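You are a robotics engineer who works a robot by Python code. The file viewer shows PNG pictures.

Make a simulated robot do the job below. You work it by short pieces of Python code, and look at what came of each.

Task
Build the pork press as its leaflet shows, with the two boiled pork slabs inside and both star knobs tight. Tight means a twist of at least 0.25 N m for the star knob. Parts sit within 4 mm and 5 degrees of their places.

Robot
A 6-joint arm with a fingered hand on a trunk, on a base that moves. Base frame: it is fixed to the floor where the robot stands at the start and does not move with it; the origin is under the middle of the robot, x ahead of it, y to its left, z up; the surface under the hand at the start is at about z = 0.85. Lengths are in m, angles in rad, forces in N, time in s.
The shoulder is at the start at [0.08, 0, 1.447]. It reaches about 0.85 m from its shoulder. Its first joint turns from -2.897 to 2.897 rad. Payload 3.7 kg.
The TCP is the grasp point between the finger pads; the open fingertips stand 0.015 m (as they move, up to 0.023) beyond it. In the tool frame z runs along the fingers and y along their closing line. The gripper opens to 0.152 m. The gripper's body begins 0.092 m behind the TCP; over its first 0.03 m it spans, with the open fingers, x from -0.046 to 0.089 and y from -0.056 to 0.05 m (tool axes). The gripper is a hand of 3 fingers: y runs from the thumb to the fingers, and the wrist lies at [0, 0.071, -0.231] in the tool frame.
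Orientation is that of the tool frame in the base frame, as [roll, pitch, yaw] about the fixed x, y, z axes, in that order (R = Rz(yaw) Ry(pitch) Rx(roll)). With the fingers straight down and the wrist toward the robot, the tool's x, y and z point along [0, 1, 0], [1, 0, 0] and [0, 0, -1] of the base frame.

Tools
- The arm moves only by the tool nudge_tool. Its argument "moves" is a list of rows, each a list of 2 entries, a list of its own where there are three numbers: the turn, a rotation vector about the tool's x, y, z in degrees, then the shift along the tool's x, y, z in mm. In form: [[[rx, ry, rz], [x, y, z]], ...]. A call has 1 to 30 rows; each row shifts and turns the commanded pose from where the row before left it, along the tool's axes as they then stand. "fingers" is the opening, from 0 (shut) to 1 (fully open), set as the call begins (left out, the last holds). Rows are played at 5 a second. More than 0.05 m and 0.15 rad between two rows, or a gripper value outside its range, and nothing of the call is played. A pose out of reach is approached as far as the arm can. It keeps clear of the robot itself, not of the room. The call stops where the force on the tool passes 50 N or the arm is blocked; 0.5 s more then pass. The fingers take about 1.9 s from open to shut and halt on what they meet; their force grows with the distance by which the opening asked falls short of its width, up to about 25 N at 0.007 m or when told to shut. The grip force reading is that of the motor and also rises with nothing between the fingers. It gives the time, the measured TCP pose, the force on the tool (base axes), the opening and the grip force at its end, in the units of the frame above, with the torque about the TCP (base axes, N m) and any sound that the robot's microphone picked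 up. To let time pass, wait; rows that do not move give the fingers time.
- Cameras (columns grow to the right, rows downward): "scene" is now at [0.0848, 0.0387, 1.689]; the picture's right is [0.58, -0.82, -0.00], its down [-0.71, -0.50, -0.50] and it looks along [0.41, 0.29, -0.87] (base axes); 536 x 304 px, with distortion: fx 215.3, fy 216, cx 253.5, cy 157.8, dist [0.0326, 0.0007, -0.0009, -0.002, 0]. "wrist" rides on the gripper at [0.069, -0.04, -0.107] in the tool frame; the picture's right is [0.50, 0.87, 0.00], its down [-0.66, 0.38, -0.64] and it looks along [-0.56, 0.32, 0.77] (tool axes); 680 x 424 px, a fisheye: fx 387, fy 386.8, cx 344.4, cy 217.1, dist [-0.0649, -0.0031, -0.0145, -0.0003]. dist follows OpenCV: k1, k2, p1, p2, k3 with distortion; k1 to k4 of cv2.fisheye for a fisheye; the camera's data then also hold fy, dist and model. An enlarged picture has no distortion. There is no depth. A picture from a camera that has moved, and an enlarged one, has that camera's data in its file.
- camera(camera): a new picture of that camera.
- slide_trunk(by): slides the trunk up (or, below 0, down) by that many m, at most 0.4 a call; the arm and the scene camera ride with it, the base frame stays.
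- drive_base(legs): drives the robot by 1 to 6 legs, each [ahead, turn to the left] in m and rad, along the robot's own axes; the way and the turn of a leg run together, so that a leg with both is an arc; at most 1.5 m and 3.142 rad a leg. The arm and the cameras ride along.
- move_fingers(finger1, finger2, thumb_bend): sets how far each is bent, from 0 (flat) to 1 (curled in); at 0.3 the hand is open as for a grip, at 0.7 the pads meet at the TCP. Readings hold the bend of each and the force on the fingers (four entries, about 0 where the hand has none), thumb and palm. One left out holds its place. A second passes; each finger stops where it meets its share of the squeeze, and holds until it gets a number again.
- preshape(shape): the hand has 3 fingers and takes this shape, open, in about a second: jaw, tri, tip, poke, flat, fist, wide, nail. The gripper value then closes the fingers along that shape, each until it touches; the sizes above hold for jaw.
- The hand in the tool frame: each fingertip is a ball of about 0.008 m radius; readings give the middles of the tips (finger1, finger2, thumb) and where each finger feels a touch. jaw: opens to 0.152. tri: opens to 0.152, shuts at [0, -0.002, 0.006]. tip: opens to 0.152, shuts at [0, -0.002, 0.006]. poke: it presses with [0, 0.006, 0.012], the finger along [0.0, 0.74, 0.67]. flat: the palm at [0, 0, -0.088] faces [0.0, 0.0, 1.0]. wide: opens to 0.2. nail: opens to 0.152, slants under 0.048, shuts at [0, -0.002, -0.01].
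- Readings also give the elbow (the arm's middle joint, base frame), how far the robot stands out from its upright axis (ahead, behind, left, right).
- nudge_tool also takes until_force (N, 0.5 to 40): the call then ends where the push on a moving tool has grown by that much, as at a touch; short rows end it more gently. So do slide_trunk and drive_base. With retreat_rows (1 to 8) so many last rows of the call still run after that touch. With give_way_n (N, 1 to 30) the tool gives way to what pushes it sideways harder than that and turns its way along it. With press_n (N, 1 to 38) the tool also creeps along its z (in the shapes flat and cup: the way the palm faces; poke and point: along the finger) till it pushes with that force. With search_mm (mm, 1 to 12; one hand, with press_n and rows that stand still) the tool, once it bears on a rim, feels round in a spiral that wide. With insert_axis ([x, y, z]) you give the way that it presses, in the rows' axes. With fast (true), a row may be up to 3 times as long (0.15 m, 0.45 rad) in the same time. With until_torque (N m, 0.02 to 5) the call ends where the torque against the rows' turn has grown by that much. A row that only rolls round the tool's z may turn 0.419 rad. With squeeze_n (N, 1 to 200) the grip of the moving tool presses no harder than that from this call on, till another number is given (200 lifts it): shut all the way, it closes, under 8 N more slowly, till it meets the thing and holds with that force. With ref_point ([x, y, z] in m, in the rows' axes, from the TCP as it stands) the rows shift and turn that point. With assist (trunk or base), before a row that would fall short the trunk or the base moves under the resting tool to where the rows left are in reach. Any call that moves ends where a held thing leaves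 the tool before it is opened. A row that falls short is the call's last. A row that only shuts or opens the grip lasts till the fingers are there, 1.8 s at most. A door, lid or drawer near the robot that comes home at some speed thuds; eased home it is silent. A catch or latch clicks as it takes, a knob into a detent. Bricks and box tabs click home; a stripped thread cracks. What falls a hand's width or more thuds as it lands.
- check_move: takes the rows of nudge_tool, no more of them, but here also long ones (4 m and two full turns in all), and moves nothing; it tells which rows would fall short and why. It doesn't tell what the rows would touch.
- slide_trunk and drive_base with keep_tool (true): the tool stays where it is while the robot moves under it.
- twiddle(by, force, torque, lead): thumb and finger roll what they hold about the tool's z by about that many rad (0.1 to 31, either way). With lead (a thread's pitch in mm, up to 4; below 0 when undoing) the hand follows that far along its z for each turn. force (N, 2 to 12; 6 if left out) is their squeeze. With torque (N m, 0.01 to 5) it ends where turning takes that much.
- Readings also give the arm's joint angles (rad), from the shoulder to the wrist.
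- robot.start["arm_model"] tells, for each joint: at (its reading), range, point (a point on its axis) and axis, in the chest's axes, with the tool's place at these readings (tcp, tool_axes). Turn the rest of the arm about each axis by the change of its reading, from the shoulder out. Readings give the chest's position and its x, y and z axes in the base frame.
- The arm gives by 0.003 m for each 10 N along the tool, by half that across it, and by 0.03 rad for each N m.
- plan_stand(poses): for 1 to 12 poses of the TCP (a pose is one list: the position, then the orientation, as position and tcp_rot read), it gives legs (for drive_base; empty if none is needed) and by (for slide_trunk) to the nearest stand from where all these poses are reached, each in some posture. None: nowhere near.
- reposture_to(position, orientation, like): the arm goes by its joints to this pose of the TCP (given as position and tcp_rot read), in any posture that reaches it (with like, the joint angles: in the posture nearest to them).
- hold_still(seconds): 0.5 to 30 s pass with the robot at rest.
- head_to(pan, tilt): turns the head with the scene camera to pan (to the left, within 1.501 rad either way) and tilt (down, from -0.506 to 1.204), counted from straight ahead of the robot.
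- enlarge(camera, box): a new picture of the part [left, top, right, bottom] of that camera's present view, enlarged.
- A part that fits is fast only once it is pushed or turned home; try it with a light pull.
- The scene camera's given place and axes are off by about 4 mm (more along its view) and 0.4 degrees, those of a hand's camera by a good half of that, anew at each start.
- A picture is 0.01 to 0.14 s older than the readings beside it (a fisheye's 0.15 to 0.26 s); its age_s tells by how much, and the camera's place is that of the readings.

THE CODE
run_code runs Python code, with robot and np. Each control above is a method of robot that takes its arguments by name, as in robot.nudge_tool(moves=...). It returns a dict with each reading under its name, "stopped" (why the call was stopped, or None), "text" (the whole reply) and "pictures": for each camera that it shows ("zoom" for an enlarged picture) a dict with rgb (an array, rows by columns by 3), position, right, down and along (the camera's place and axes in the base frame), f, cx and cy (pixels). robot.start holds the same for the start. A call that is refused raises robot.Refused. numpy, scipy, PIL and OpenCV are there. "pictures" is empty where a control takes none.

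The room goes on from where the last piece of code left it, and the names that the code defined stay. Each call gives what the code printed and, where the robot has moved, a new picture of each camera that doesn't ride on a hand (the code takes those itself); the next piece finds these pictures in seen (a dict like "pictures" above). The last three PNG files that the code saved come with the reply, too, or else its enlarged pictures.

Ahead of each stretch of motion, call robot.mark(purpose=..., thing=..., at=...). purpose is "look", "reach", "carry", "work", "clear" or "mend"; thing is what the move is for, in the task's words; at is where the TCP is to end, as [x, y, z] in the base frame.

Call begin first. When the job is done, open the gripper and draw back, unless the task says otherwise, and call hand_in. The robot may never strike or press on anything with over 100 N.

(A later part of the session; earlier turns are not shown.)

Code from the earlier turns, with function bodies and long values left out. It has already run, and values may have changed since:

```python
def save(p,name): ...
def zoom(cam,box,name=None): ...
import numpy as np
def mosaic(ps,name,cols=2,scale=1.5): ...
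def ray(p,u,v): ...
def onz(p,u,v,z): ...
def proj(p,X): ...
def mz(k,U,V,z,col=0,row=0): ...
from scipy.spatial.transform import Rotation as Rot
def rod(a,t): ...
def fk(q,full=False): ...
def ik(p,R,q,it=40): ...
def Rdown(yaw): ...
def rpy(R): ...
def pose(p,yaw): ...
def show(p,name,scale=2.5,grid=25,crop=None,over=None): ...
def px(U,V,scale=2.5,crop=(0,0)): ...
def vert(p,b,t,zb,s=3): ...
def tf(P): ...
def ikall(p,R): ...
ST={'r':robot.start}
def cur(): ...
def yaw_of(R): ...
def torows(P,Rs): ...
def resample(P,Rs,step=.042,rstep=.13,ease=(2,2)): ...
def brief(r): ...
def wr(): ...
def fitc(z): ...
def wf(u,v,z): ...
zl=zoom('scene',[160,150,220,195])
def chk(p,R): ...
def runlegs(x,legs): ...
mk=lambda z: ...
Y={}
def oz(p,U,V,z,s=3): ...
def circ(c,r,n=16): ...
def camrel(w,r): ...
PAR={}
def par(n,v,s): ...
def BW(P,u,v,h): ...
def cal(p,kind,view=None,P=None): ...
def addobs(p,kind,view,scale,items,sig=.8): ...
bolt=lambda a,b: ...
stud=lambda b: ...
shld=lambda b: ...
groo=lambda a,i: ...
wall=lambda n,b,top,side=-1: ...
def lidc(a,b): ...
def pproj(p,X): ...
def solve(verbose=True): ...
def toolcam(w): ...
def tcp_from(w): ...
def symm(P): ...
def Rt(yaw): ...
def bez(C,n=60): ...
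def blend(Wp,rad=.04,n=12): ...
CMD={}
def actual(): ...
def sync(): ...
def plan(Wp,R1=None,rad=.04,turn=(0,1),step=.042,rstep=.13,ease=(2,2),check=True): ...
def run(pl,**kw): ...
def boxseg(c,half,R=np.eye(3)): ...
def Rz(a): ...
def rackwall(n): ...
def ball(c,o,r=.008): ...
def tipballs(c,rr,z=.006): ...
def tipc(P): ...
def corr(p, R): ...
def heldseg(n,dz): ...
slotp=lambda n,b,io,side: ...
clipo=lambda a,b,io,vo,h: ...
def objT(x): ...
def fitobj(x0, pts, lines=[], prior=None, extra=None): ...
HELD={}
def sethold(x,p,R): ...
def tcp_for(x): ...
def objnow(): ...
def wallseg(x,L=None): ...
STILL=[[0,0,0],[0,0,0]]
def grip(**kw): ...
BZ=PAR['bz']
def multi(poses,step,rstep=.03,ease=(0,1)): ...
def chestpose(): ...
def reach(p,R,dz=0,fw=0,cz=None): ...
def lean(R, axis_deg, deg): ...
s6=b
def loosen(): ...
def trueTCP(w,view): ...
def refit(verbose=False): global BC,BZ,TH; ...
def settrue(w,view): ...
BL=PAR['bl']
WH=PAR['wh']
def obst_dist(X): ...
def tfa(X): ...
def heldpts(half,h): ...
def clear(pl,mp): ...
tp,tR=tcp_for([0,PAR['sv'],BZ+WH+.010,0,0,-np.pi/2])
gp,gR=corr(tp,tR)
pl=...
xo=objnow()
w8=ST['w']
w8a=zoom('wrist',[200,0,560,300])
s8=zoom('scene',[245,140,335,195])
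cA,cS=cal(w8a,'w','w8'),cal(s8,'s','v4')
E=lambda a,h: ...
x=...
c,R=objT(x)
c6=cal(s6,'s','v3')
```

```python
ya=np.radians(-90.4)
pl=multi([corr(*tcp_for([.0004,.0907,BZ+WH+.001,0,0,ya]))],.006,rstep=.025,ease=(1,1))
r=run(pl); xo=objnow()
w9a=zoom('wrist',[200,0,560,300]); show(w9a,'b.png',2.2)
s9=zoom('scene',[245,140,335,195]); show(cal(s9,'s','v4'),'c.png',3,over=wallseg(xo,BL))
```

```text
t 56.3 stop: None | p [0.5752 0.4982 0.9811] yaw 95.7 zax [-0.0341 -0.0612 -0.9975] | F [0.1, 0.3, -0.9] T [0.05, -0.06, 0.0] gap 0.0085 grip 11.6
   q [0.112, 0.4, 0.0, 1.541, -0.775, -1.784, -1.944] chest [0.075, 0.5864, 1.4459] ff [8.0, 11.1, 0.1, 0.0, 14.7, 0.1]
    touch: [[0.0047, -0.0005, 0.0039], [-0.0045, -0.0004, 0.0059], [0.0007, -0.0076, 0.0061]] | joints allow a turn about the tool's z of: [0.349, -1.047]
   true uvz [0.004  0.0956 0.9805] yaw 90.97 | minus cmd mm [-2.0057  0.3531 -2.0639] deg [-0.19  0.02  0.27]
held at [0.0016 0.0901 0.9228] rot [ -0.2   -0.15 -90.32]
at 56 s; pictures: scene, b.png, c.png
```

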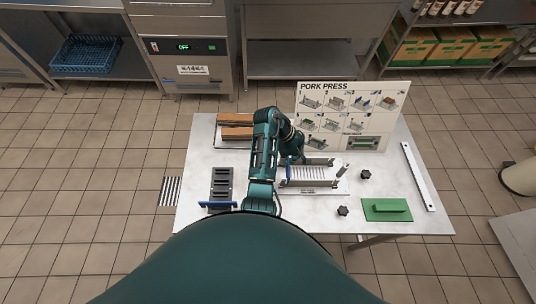

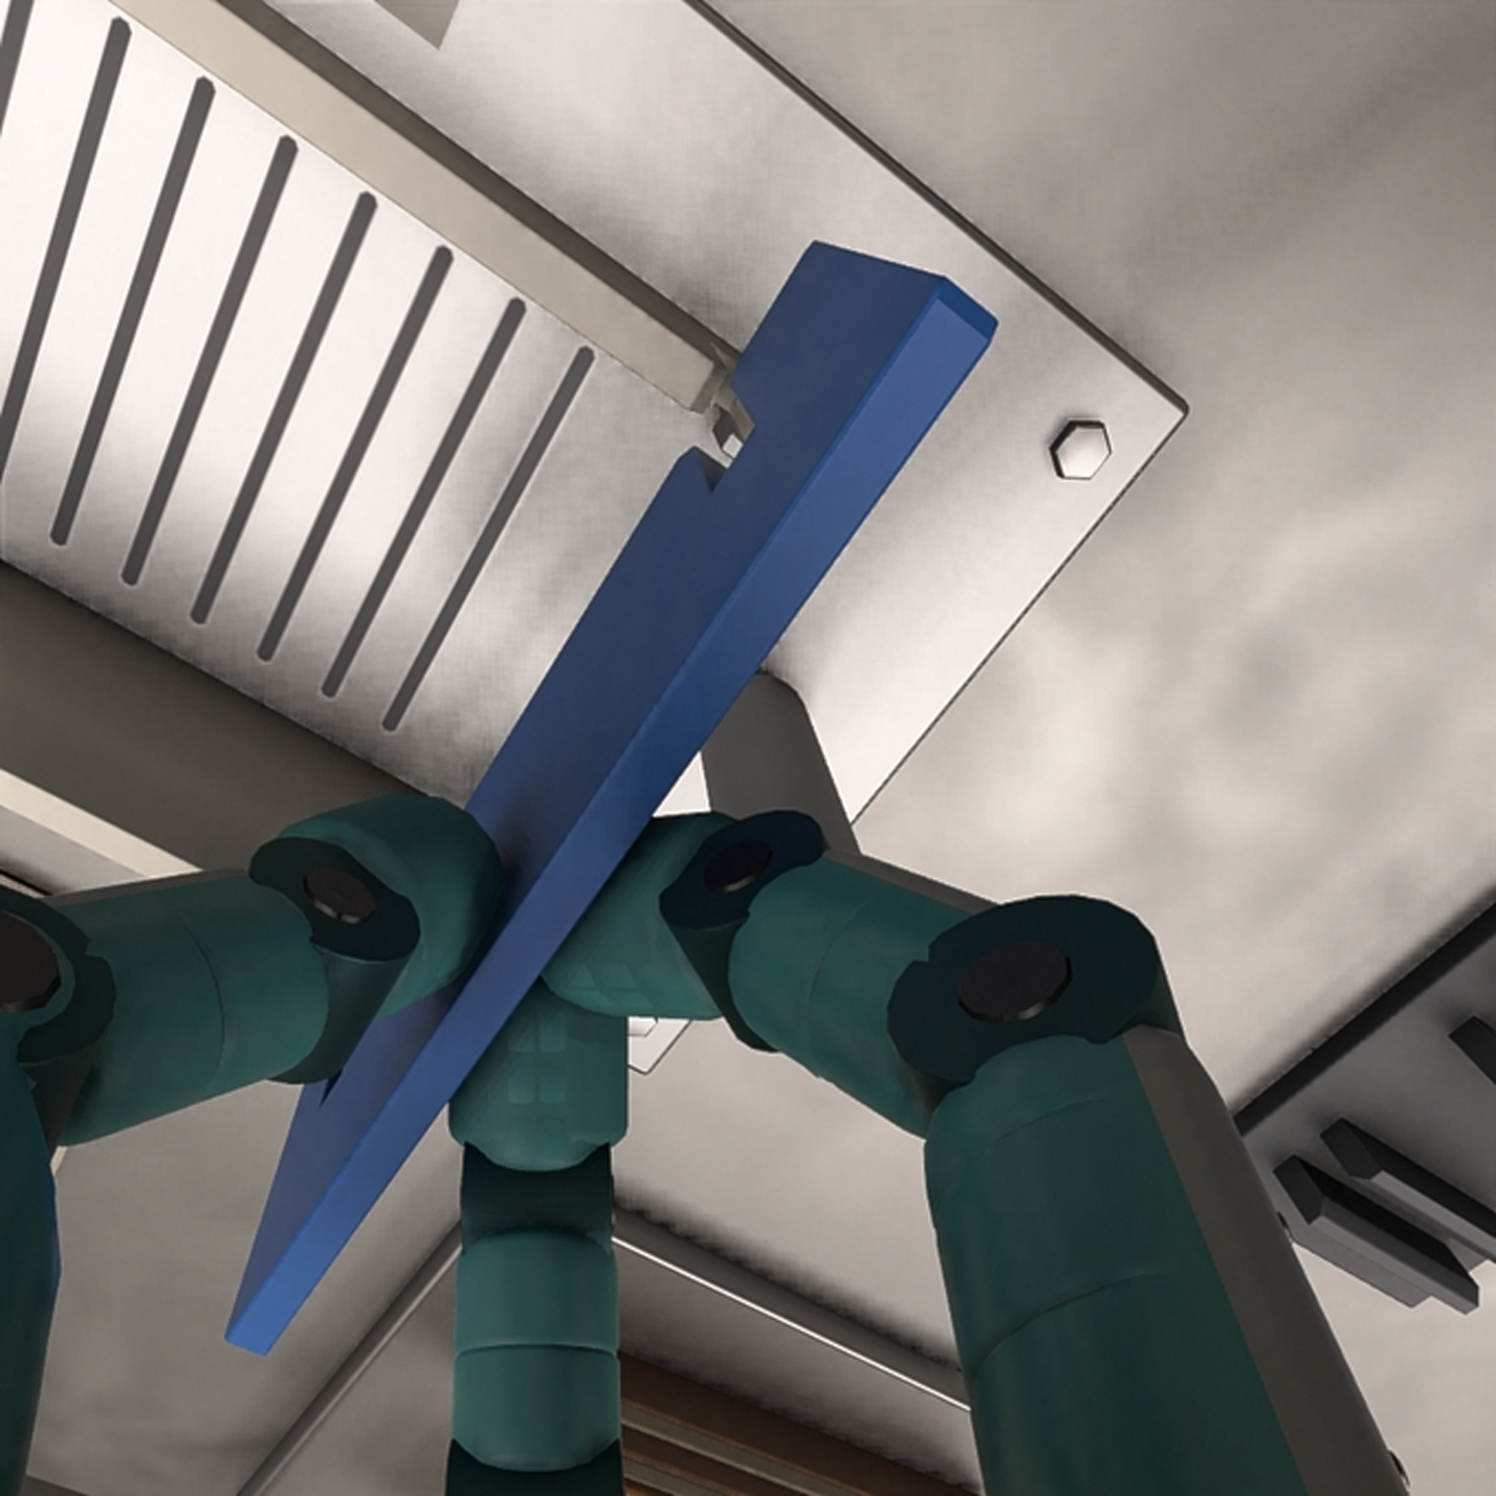

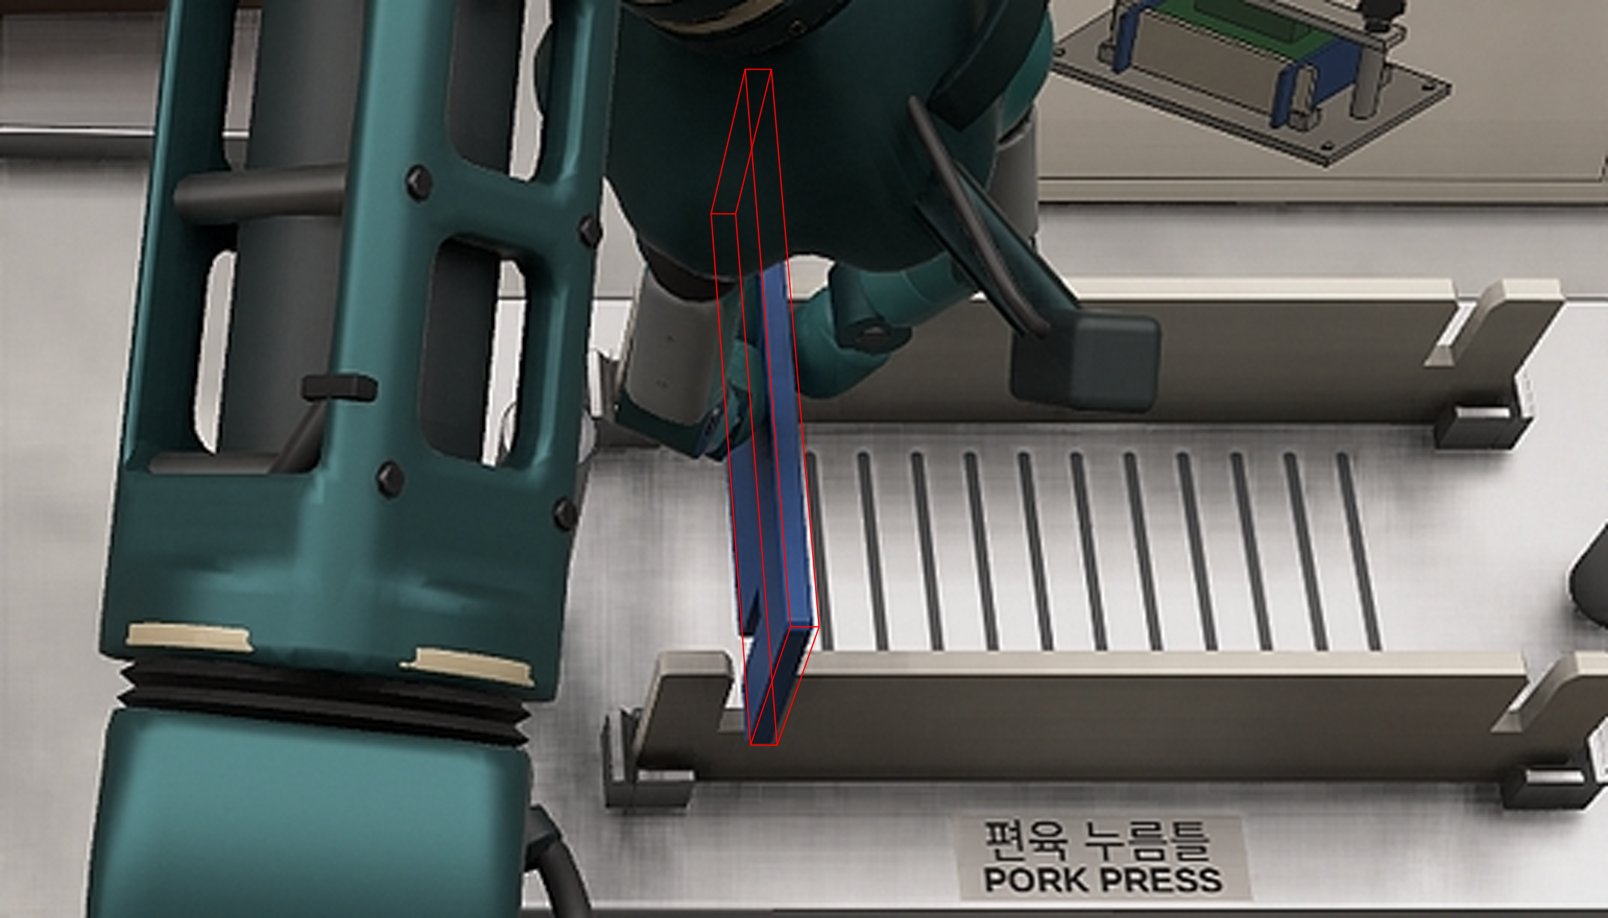

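```python
addobs(w9a,'w','w9',2.2,[(bolt(-1,1),(1083,451)),(groo(1,0),(390,724)),(groo(1,3),(199,616)),(groo(1,5),(60,537)),(groo(-1,0),(586,354)),(groo(-1,3),(368,200)),(groo(-1,6),(121,26))],1.0)
refit(); settrue(w9a,'w9'); xo=objnow()
robot.mark(purpose='work',thing='first blue end wall (slide into the slots)',at=tcp_for([.0004,.0907,BZ,0,0,ya])[0].tolist())
pl=multi([corr(*tcp_for([.0004,.0907,BZ+.045,0,0,ya])),corr(*tcp_for([.0004,.0907,BZ-.004,0,0,ya]))],.005)
r=run(pl,until_force=6); xo=objnow()
w10a=zoom('wrist',[200,0,560,300]); xs=np.array([.0004,.0907,BZ,0,0,ya]); show(cal(w10a,'w'),'b.png',2,over=wallseg(xs,BL))
s10=zoom('scene',[245,140,335,195]); show(cal(s10,'s','v4'),'c.png',2.5,over=wallseg(xs,BL))
```

```text
true [0.0049 0.0962 0.9807] yaw 90.94 true-read mm [0.7252 0.5676 0.2361] true-cmd [-1.2805  0.9207 -1.8278] [-0.16 -0.02  0.24]
held at [0.0026 0.0908 0.9231] rot [ -0.14  -0.16 -90.35]
t 60.0 stop: stopped in row 15: the force on the tool changed by as much as was asked; the commanded pose now lies on the row's line, as far along as the tool got | p [0.573  0.4982 0.9186] yaw 95.8 zax [-0.0321 -0.0601 -0.9977] | F [0.7, 0.1, 0.7] T [0.04, -0.04, 0.04] gap 0.009 grip 11.9
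   q [0.113, 0.367, 0.0, 1.354, -0.754, -1.623, -1.792] chest [0.0748, 0.5865, 1.4459] ff [7.7, 12.0, 0.1, 0.0, 15.1, 0.0]
    touch: [[0.0049, 0.0002, 0.0042], [-0.0051, -0.0012, 0.0059], [-0.0011, -0.0076, 0.0065]] | joints allow a turn about the tool's z of: [0.698, -1.047] | stopped in row 15: the force on the tool changed by as much as was asked; the commanded pose now lies on the row's line, as far along as the tool got
   true uvz [0.0024 0.0954 0.9197] yaw 90.89 | minus cmd mm [0. 0. 0.] deg [0. 0. 0.]
held at [0.0001 0.09   0.8621] rot [ -0.06  -0.24 -90.39]
at 60 s; pictures: scene, b.png, c.png
```

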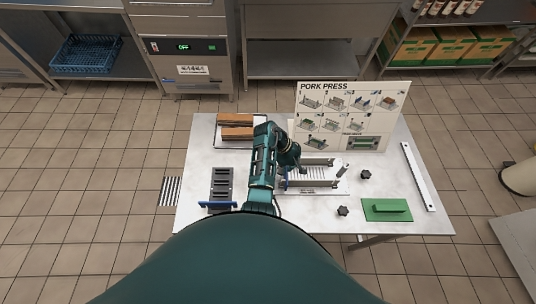

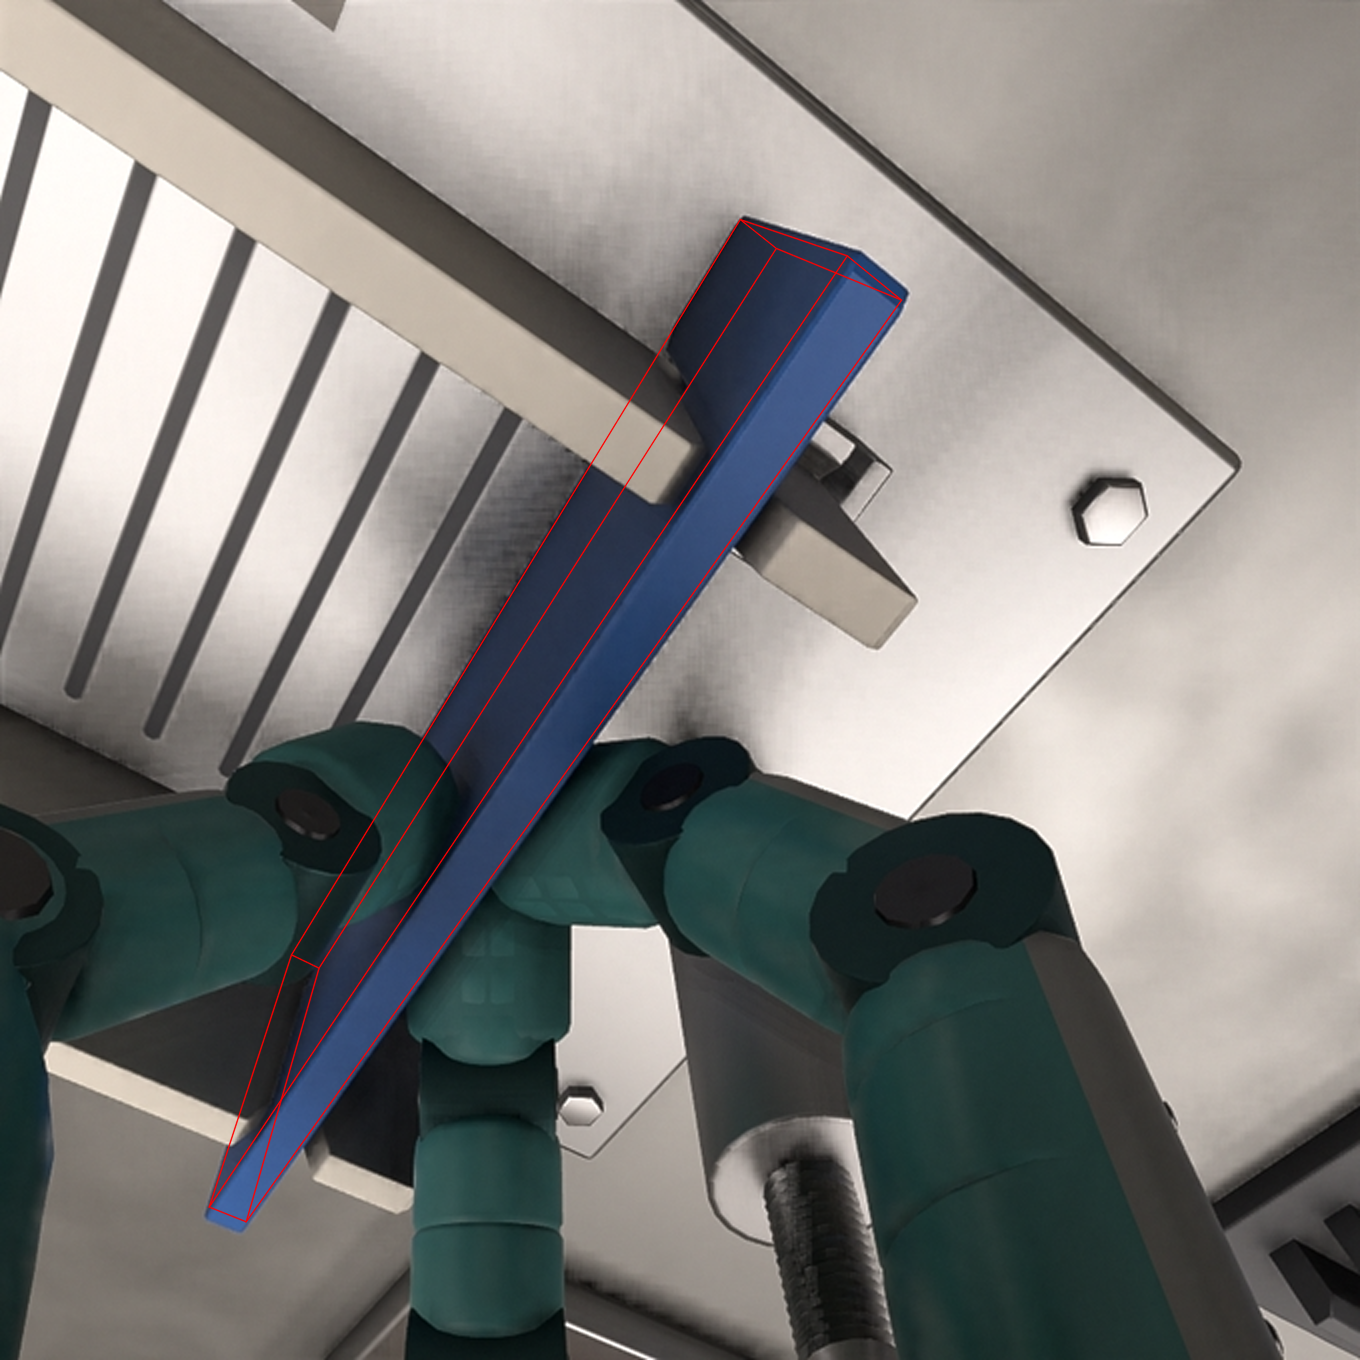

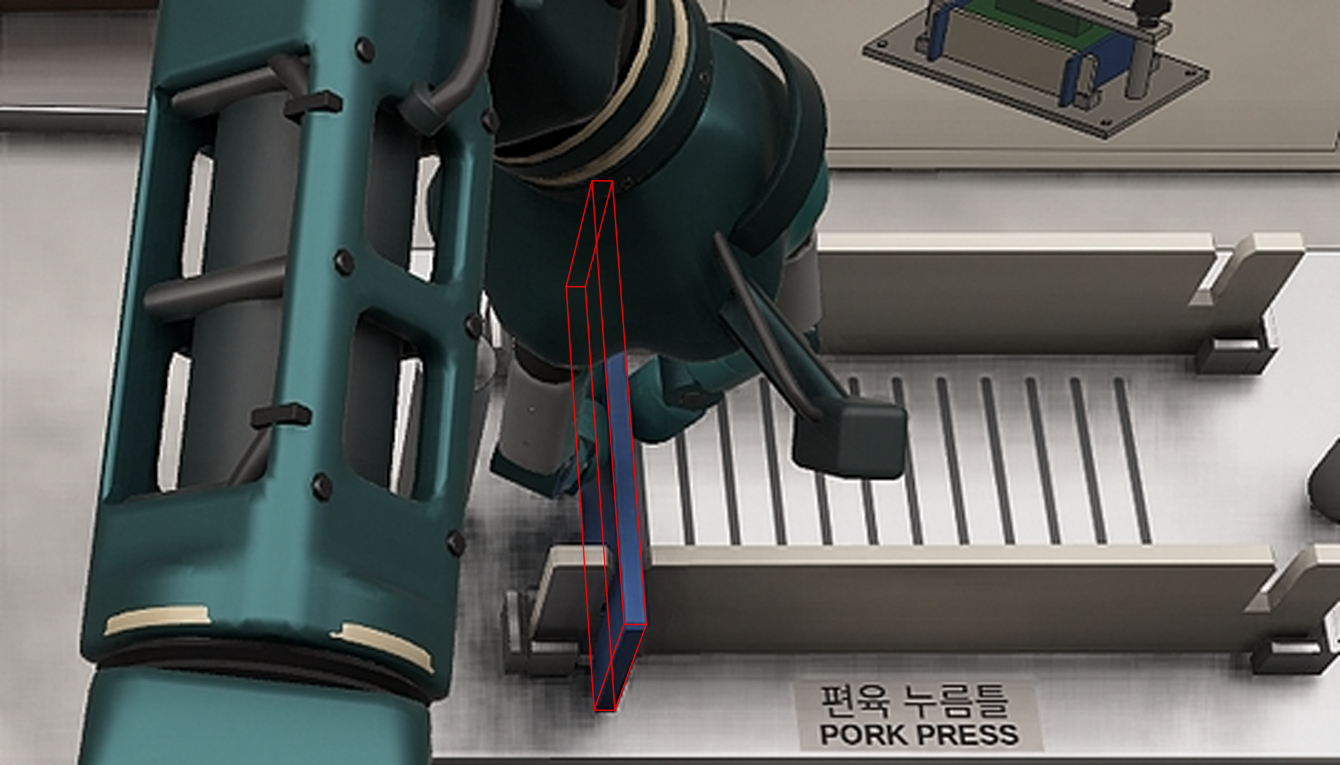

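```python
for z in(.92,.95,.97,1.0): print('B2 pick120',z,reach(wf(-.131,.351,z),Rt(120)),reach(wf(-.131,.351,z),Rt(120),.03))
for fw in(0,.05,.10):
    print('forward',fw)
    for z in(.92,.95,.97,.995,1.02):
        print('  ',z,[ (lambda q:None if q is None else (float(q[3]),float(q[5])))(reach(wf(0,-.097,z),lean(Rt(30),-90,3.5),dz,fw)) for dz in(.03,0,-.03,-.06)])
c,A=chestpose(); print('base',tf(c),'leg',[tf(onz(cal(zl,'s','v0'),*px(u,v,2),0)) for u,v in[(542,500),(575,465),(502,478)]])
# pork slabs
cp=cal(Y['pork'],'s','v1'); show(Y['pork'],'a.png',3)
```

```text
B2 pick120 0.92 [-0.66  0.03  0.    1.85 -0.73 -1.89 -1.67] [-0.66  0.02  0.    1.74 -0.71 -1.8  -1.59]
B2 pick120 0.95 [-0.66  0.05  0.    1.94 -0.76 -1.97 -1.75] [-0.66  0.03  0.    1.85 -0.73 -1.89 -1.67]
B2 pick120 0.97 None [-0.66  0.04  0.    1.91 -0.75 -1.94 -1.72]
B2 pick120 1.0 None None
forward 0
   0.92 [None, None, None, (0.44, -1.77)]
   0.95 [None, None, (0.44, -1.77), (0.67, -1.92)]
   0.97 [None, None, (0.61, -1.88), (0.76, -1.99)]
   0.995 [None, (0.58, -1.86), (0.74, -1.97), None]
   1.02 [(0.54, -1.83), (0.72, -1.96), None, None]
forward 0.05
   0.92 [None, (0.66, -1.75), (0.85, -1.87), (0.98, -1.97)]
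   0.95 [(0.66, -1.75), (0.85, -1.87), (0.98, -1.97), None]
   0.97 [(0.8, -1.84), (0.94, -1.94), None, None]
   0.995 [(0.92, -1.93), None, None, None]
   1.02 [(1.02, -2.0), None, None, None]
forward 0.1
   0.92 [(0.89, -1.75), (1.04, -1.86), (1.16, -1.96), None]
   0.95 [(1.04, -1.86), (1.16, -1.96), None, None]
   0.97 [(1.12, -1.93), None, None, None]
   0.995 [(1.21, -2.0), None, None, None]
   1.02 [None, None, None, None]
base [-0.4872  0.2255  1.4459] leg [array([-0.1934,  0.4656,  0.    ]), array([-0.1651,  0.4626,  0.    ]), array([-0.1944,  0.4958,  0.    ])]
at 60 s; pictures: a.png
```

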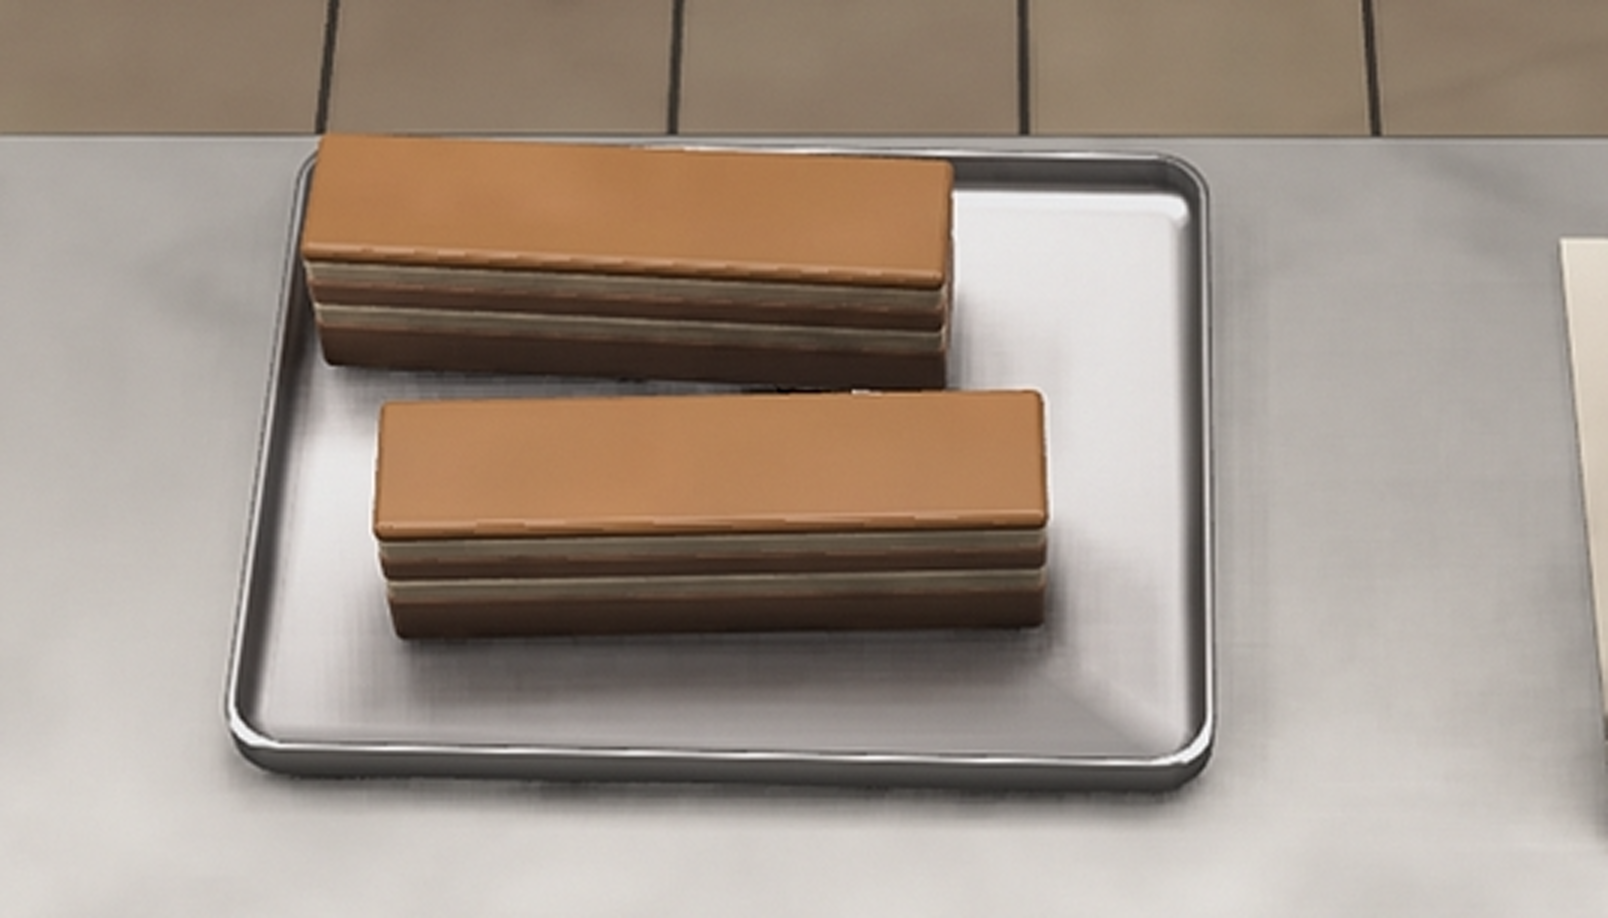

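```python
f2=lambda q:None if q is None else (float(q[3]),float(q[5]),float(q[6]))
for ln in(8,12,16,20):
    print('lean',ln)
    print('  pick',[f2(reach(wf(-.131,.351,z),lean(Rt(120),-90,ln))) for z in(.92,.95,.97)])
    print('  place',[f2(reach(wf(0,-.097,z),lean(lean(Rt(30),180,ln),-90,3.5))) for z in(.915,.95,.995,1.03)])
```

```text
lean 8
  pick [(1.93, -1.82, -1.68), (2.02, -1.91, -1.75), (2.08, -1.98, -1.8)]
  place [(0.39, -1.53, -1.04), (0.73, -1.75, -1.15), (0.93, -1.91, -1.25), None]
lean 12
  pick [(1.96, -1.78, -1.69), (2.05, -1.88, -1.75), (2.11, -1.95, -1.79)]
  place [(0.67, -1.61, -1.1), (0.88, -1.76, -1.18), (1.05, -1.91, -1.26), None]
lean 16
  pick [(1.99, -1.74, -1.7), (2.08, -1.84, -1.75), (2.14, -1.91, -1.79)]
  place [(0.83, -1.62, -1.13), (1.0, -1.76, -1.19), (1.15, -1.91, -1.26), (1.24, -2.01, -1.32)]
lean 20
  pick [(2.0, -1.7, -1.72), (2.1, -1.8, -1.76), (2.15, -1.88, -1.79)]
  place [(0.94, -1.61, -1.14), (1.09, -1.74, -1.2), (1.24, -1.89, -1.26), (1.33, -1.99, -1.31)]
at 60 s; pictures: none, as the robot has not moved
```

```python
robot.mark(purpose='clear',thing='first blue end wall',at=(CMD['p']+[0,0,.06]).tolist())
r=brief(robot.nudge_tool(moves=[STILL],fingers=0.17))
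top=BZ+PAR['rz']+WH
g=wf(PAR['B2']+.0045,PAR['rv']-.001,.948); RB2=lean(Rt(120),-90,12)
robot.mark(purpose='reach',thing='second blue end wall',at=g.tolist())
pl=plan([CMD['p']+[0,0,.078],wf(-.07,.19,1.0),wf(-.118,.32,.968),g],RB2,rad=[.025,.05,.04],turn=(.18,.8))
print(np.array([np.r_[tf(p),yaw_of(R)] for p,R in zip(pl['P'],pl['Rs'])]))
def fingerpts(r):
    out=[]
    for e in(np.array([.866,.5,0]),np.array([-.866,.5,0]),np.array([0,-1.,0])):
        ch=[(r,.006),(r+.014-max(0,r-.03)*.25,-.011),(.042+.6*min(r,.05)+.2*max(0,r-.05),-.042),(.04,-.095)]
        for a,b in zip(ch[:-1],ch[1:]):
            for t in np.linspace(0,1,6): out.append(e*(a[0]+(b[0]-a[0])*t)+[0,0,a[1]+(b[1]-a[1])*t])
    return np.array(out)
def fclear(pl,r):
    F=fingerpts(r); return np.array([obst_dist(tfa(p+F@R.T)).min()-.011 for p,R in zip(pl['P'],pl['Rs'])]).round(3)
print(fclear(pl,.022))
```

```text
t 61.4 stop: None | p [0.5727 0.4981 0.9181] yaw 95.8 zax [-0.0342 -0.0602 -0.9976] | F [-0.3, 0.2, 0.3] T [-0.01, -0.02, -0.01] gap 0.0264 grip 0.1
   q [0.115, 0.367, 0.0, 1.353, -0.754, -1.623, -1.791] chest [0.0748, 0.5866, 1.4459] ff [0.1, 0.0, 0.1, 0.0, 0.1, 0.1]
    mean force: [-0.18, 0.65, 0.67] | joints allow a turn about the tool's z of: [0.698, -1.047]
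11 rows: every row is in reach
[[  0.0024   0.0954   0.9197  95.742 ]
 [  0.0024   0.0954   0.9333  95.742 ]
 [  0.0024   0.0954   0.9604  95.742 ]
 [ -0.0055   0.1057   0.9959  97.7029]
 [ -0.03     0.1378   0.9988 102.8772]
 [ -0.054    0.1706   0.9987 108.1052]
 [ -0.074    0.2057   0.9949 113.4068]
 [ -0.0894   0.2425   0.9871 118.7974]
 [ -0.1031   0.2797   0.9779 124.2892]
 [ -0.1169   0.3161   0.9662 125.3988]
 [ -0.1262   0.3388   0.9548 125.3988]
 [ -0.1307   0.3497   0.948  125.3988]]
[0.013 0.013 0.015 0.016 0.016 0.039 0.062 0.082 0.106 0.139 0.158 0.168]
at 61 s; pictures: scene
```

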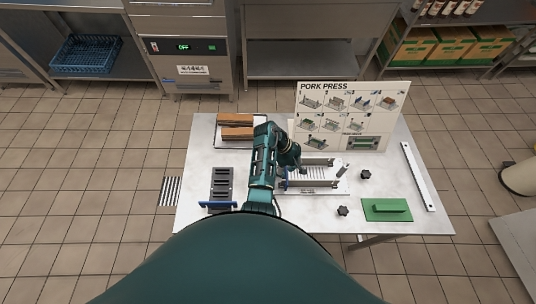

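```python
r=run(pl,fingers=0.22)
w11=zoom('wrist',[200,0,560,300]); show(cal(w11,'w'),'a.png',2,over=rackwall('B2'))
s11=zoom('scene',[262,150,352,200]); show(cal(s11,'s','v4'),'b.png',3,over=wallseg(xs,BL))
```

```text
t 64.0 stop: None | p [0.4189 0.7379 0.9484] yaw 125.5 zax [-0.0214  0.2066 -0.9782] | F [-1.2, -0.3, 0.5] T [-0.01, -0.04, 0.02] gap 0.0325 grip 0.1
   q [-0.508, -0.03, 0.0, 2.046, -0.539, -1.868, -1.749] chest [0.0748, 0.5864, 1.4459] ff [0.1, 0.1, 0.0, 0.1, 0.1, 0.0]
    joints allow a turn about the tool's z of: [0.175, -1.222]
   true uvz [-0.1302  0.3506  0.9479] yaw 120.58 | minus cmd mm [ 0.5345  0.918  -0.0761] deg [0.16 0.14 0.03]
at 64 s; pictures: scene, a.png, b.png
```

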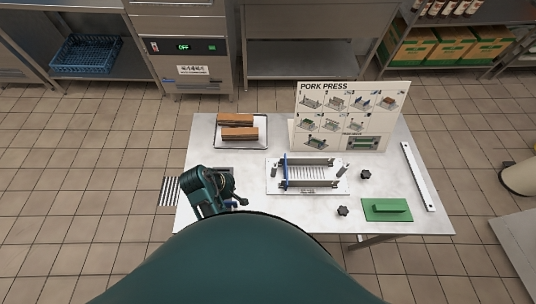

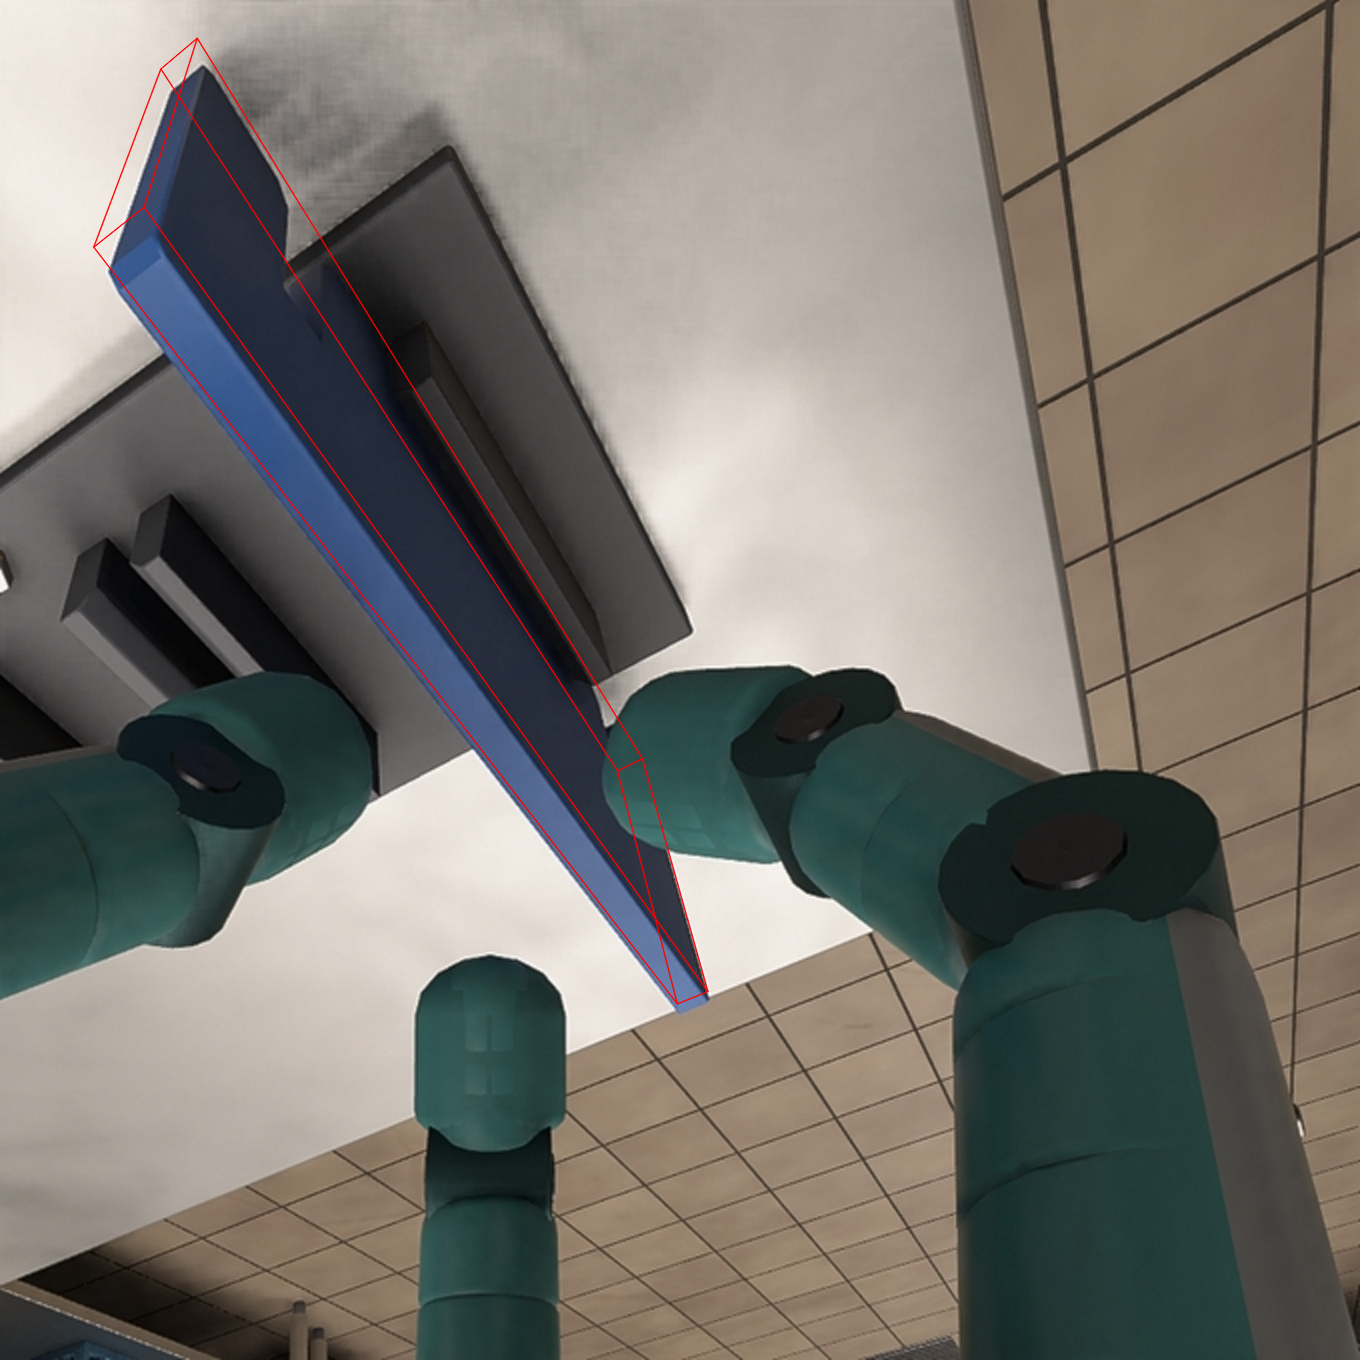

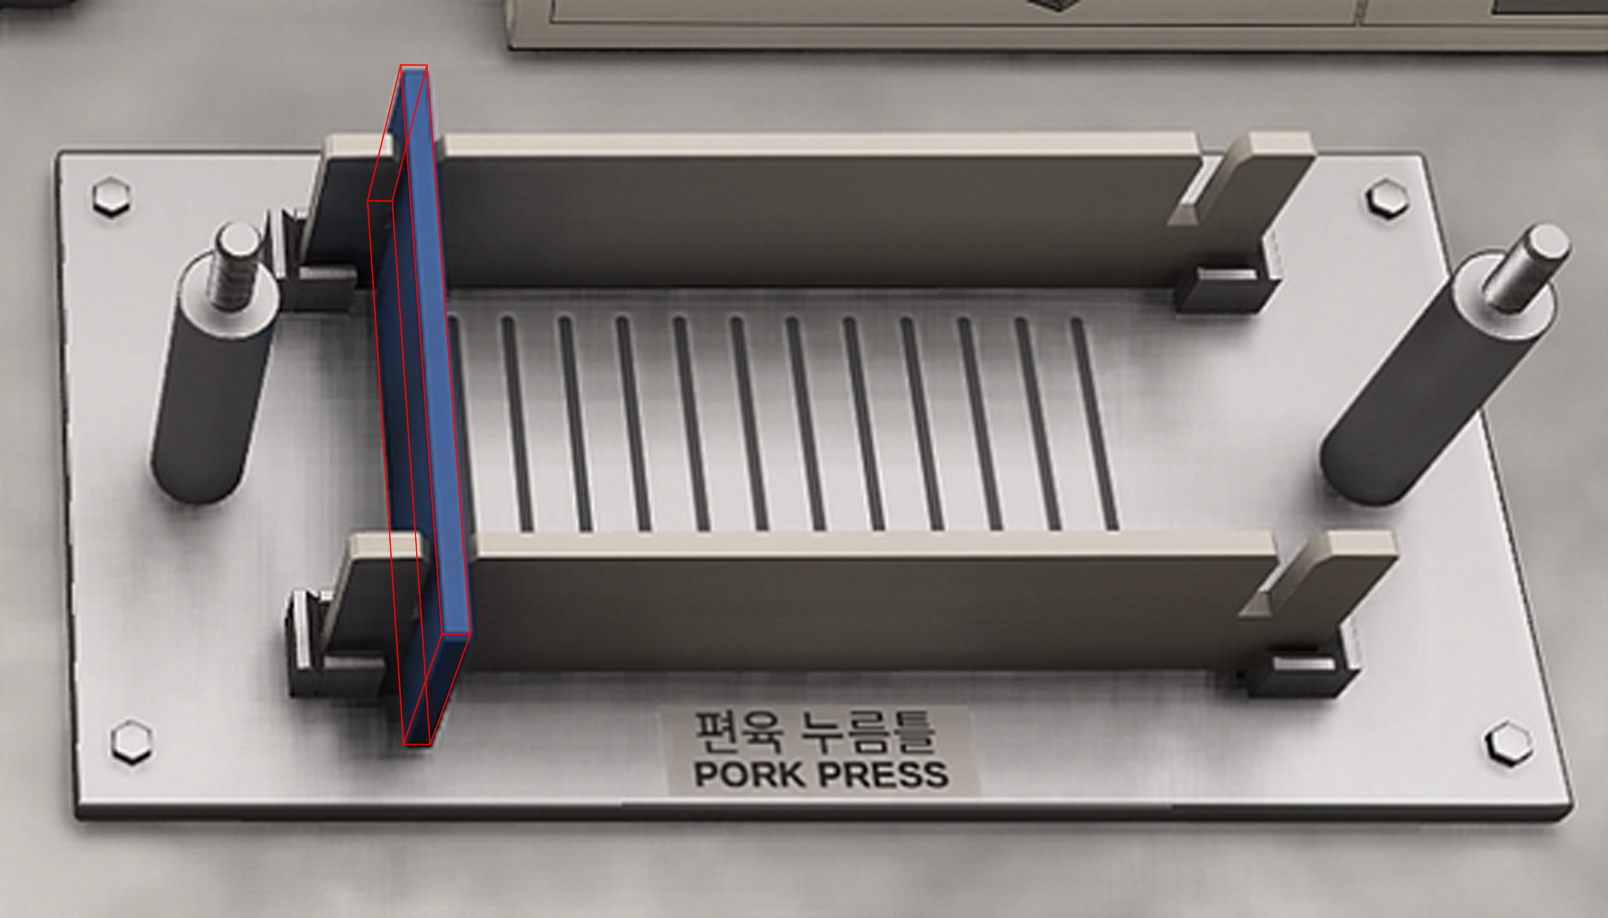

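```python
addobs(w11,'w','w11',2,[(wall('B2',-1,0,-1),(204,64)),(wall('B2',-1,0,1),(173,88)),(wall('B2',-1,1,-1),(154,240)),(wall('B2',-1,1,1),(107,277)),(wall('B2',1,1,-1),(711,1003)),(wall('B2',1,1,1),(680,1015))],1.5)
refit(); settrue(w11,'w11')
top=BZ+PAR['rz']+WH
g=wf(PAR['B2']+.0045,PAR['rv']-.001,top-.0115+.006)
gp,gR=corr(g,RB2)
robot.mark(purpose='reach',thing='second blue end wall',at=g.tolist())
r=run(plan([gp],gR,step=.015,ease=(1,2),turn=(0,.6)))
if not r['stopped']: r=grip(squeeze_n=12)
w12=zoom('wrist',[200,0,560,300]); show(cal(w12,'w'),'a.png',2,over=rackwall('B2'))
```

```text
true [-0.1307  0.3489  0.9472] yaw 120.61 true-read mm [-0.329  -1.5241 -0.7507] true-cmd [ 0.2048 -0.6057 -0.8268] [0.11 0.12 0.02]
4 rows: every row is in reach
t 65.2 stop: None | p [0.4176 0.7414 0.9167] yaw 125.4 zax [-0.0223  0.2083 -0.9778] | F [0.6, -0.5, 0.3] T [-0.02, -0.01, 0.0] gap 0.0325 grip 0.1
   q [-0.511, -0.049, 0.0, 1.951, -0.524, -1.772, -1.684] chest [0.0748, 0.5865, 1.4459] ff [0.0, 0.0, 0.0, 0.0, 0.1, 0.0]
    joints allow a turn about the tool's z of: [0.349, -1.222]
   true uvz [-0.1311  0.3502  0.9189] yaw 120.55 | minus cmd mm [ 0.023  -0.3445  0.9279] deg [0.26 0.38 0.01]
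t 67.1 stop: None | p [0.4177 0.7415 0.9168] yaw 125.4 zax [-0.0223  0.2083 -0.9778] | F [0.5, -0.8, 0.8] T [0.02, 0.0, -0.02] gap 0.0058 grip 11.5
   q [-0.513, -0.049, 0.0, 1.951, -0.524, -1.772, -1.684] chest [0.0748, 0.5865, 1.4459] ff [11.0, 10.7, 0.0, 0.0, 8.6, 0.0]
    mean force: [-0.08, -0.04, -0.1] | touch: [[0.0071, 0.004, 0.0056], [-0.0025, 0.0032, 0.0055], [0.0014, -0.0028, 0.0048]] | joints allow a turn about the tool's z of: [0.349, -1.222]
[[0.0122, 0.0074, 0.0058], [-0.0064, 0.003, 0.0053], [-0.0001, -0.0077, 0.0037]] [0.67, 0.71, 0.69]
[-0.131   0.3502  0.9191] 120.5518673460055
at 67 s; pictures: scene, a.png
```

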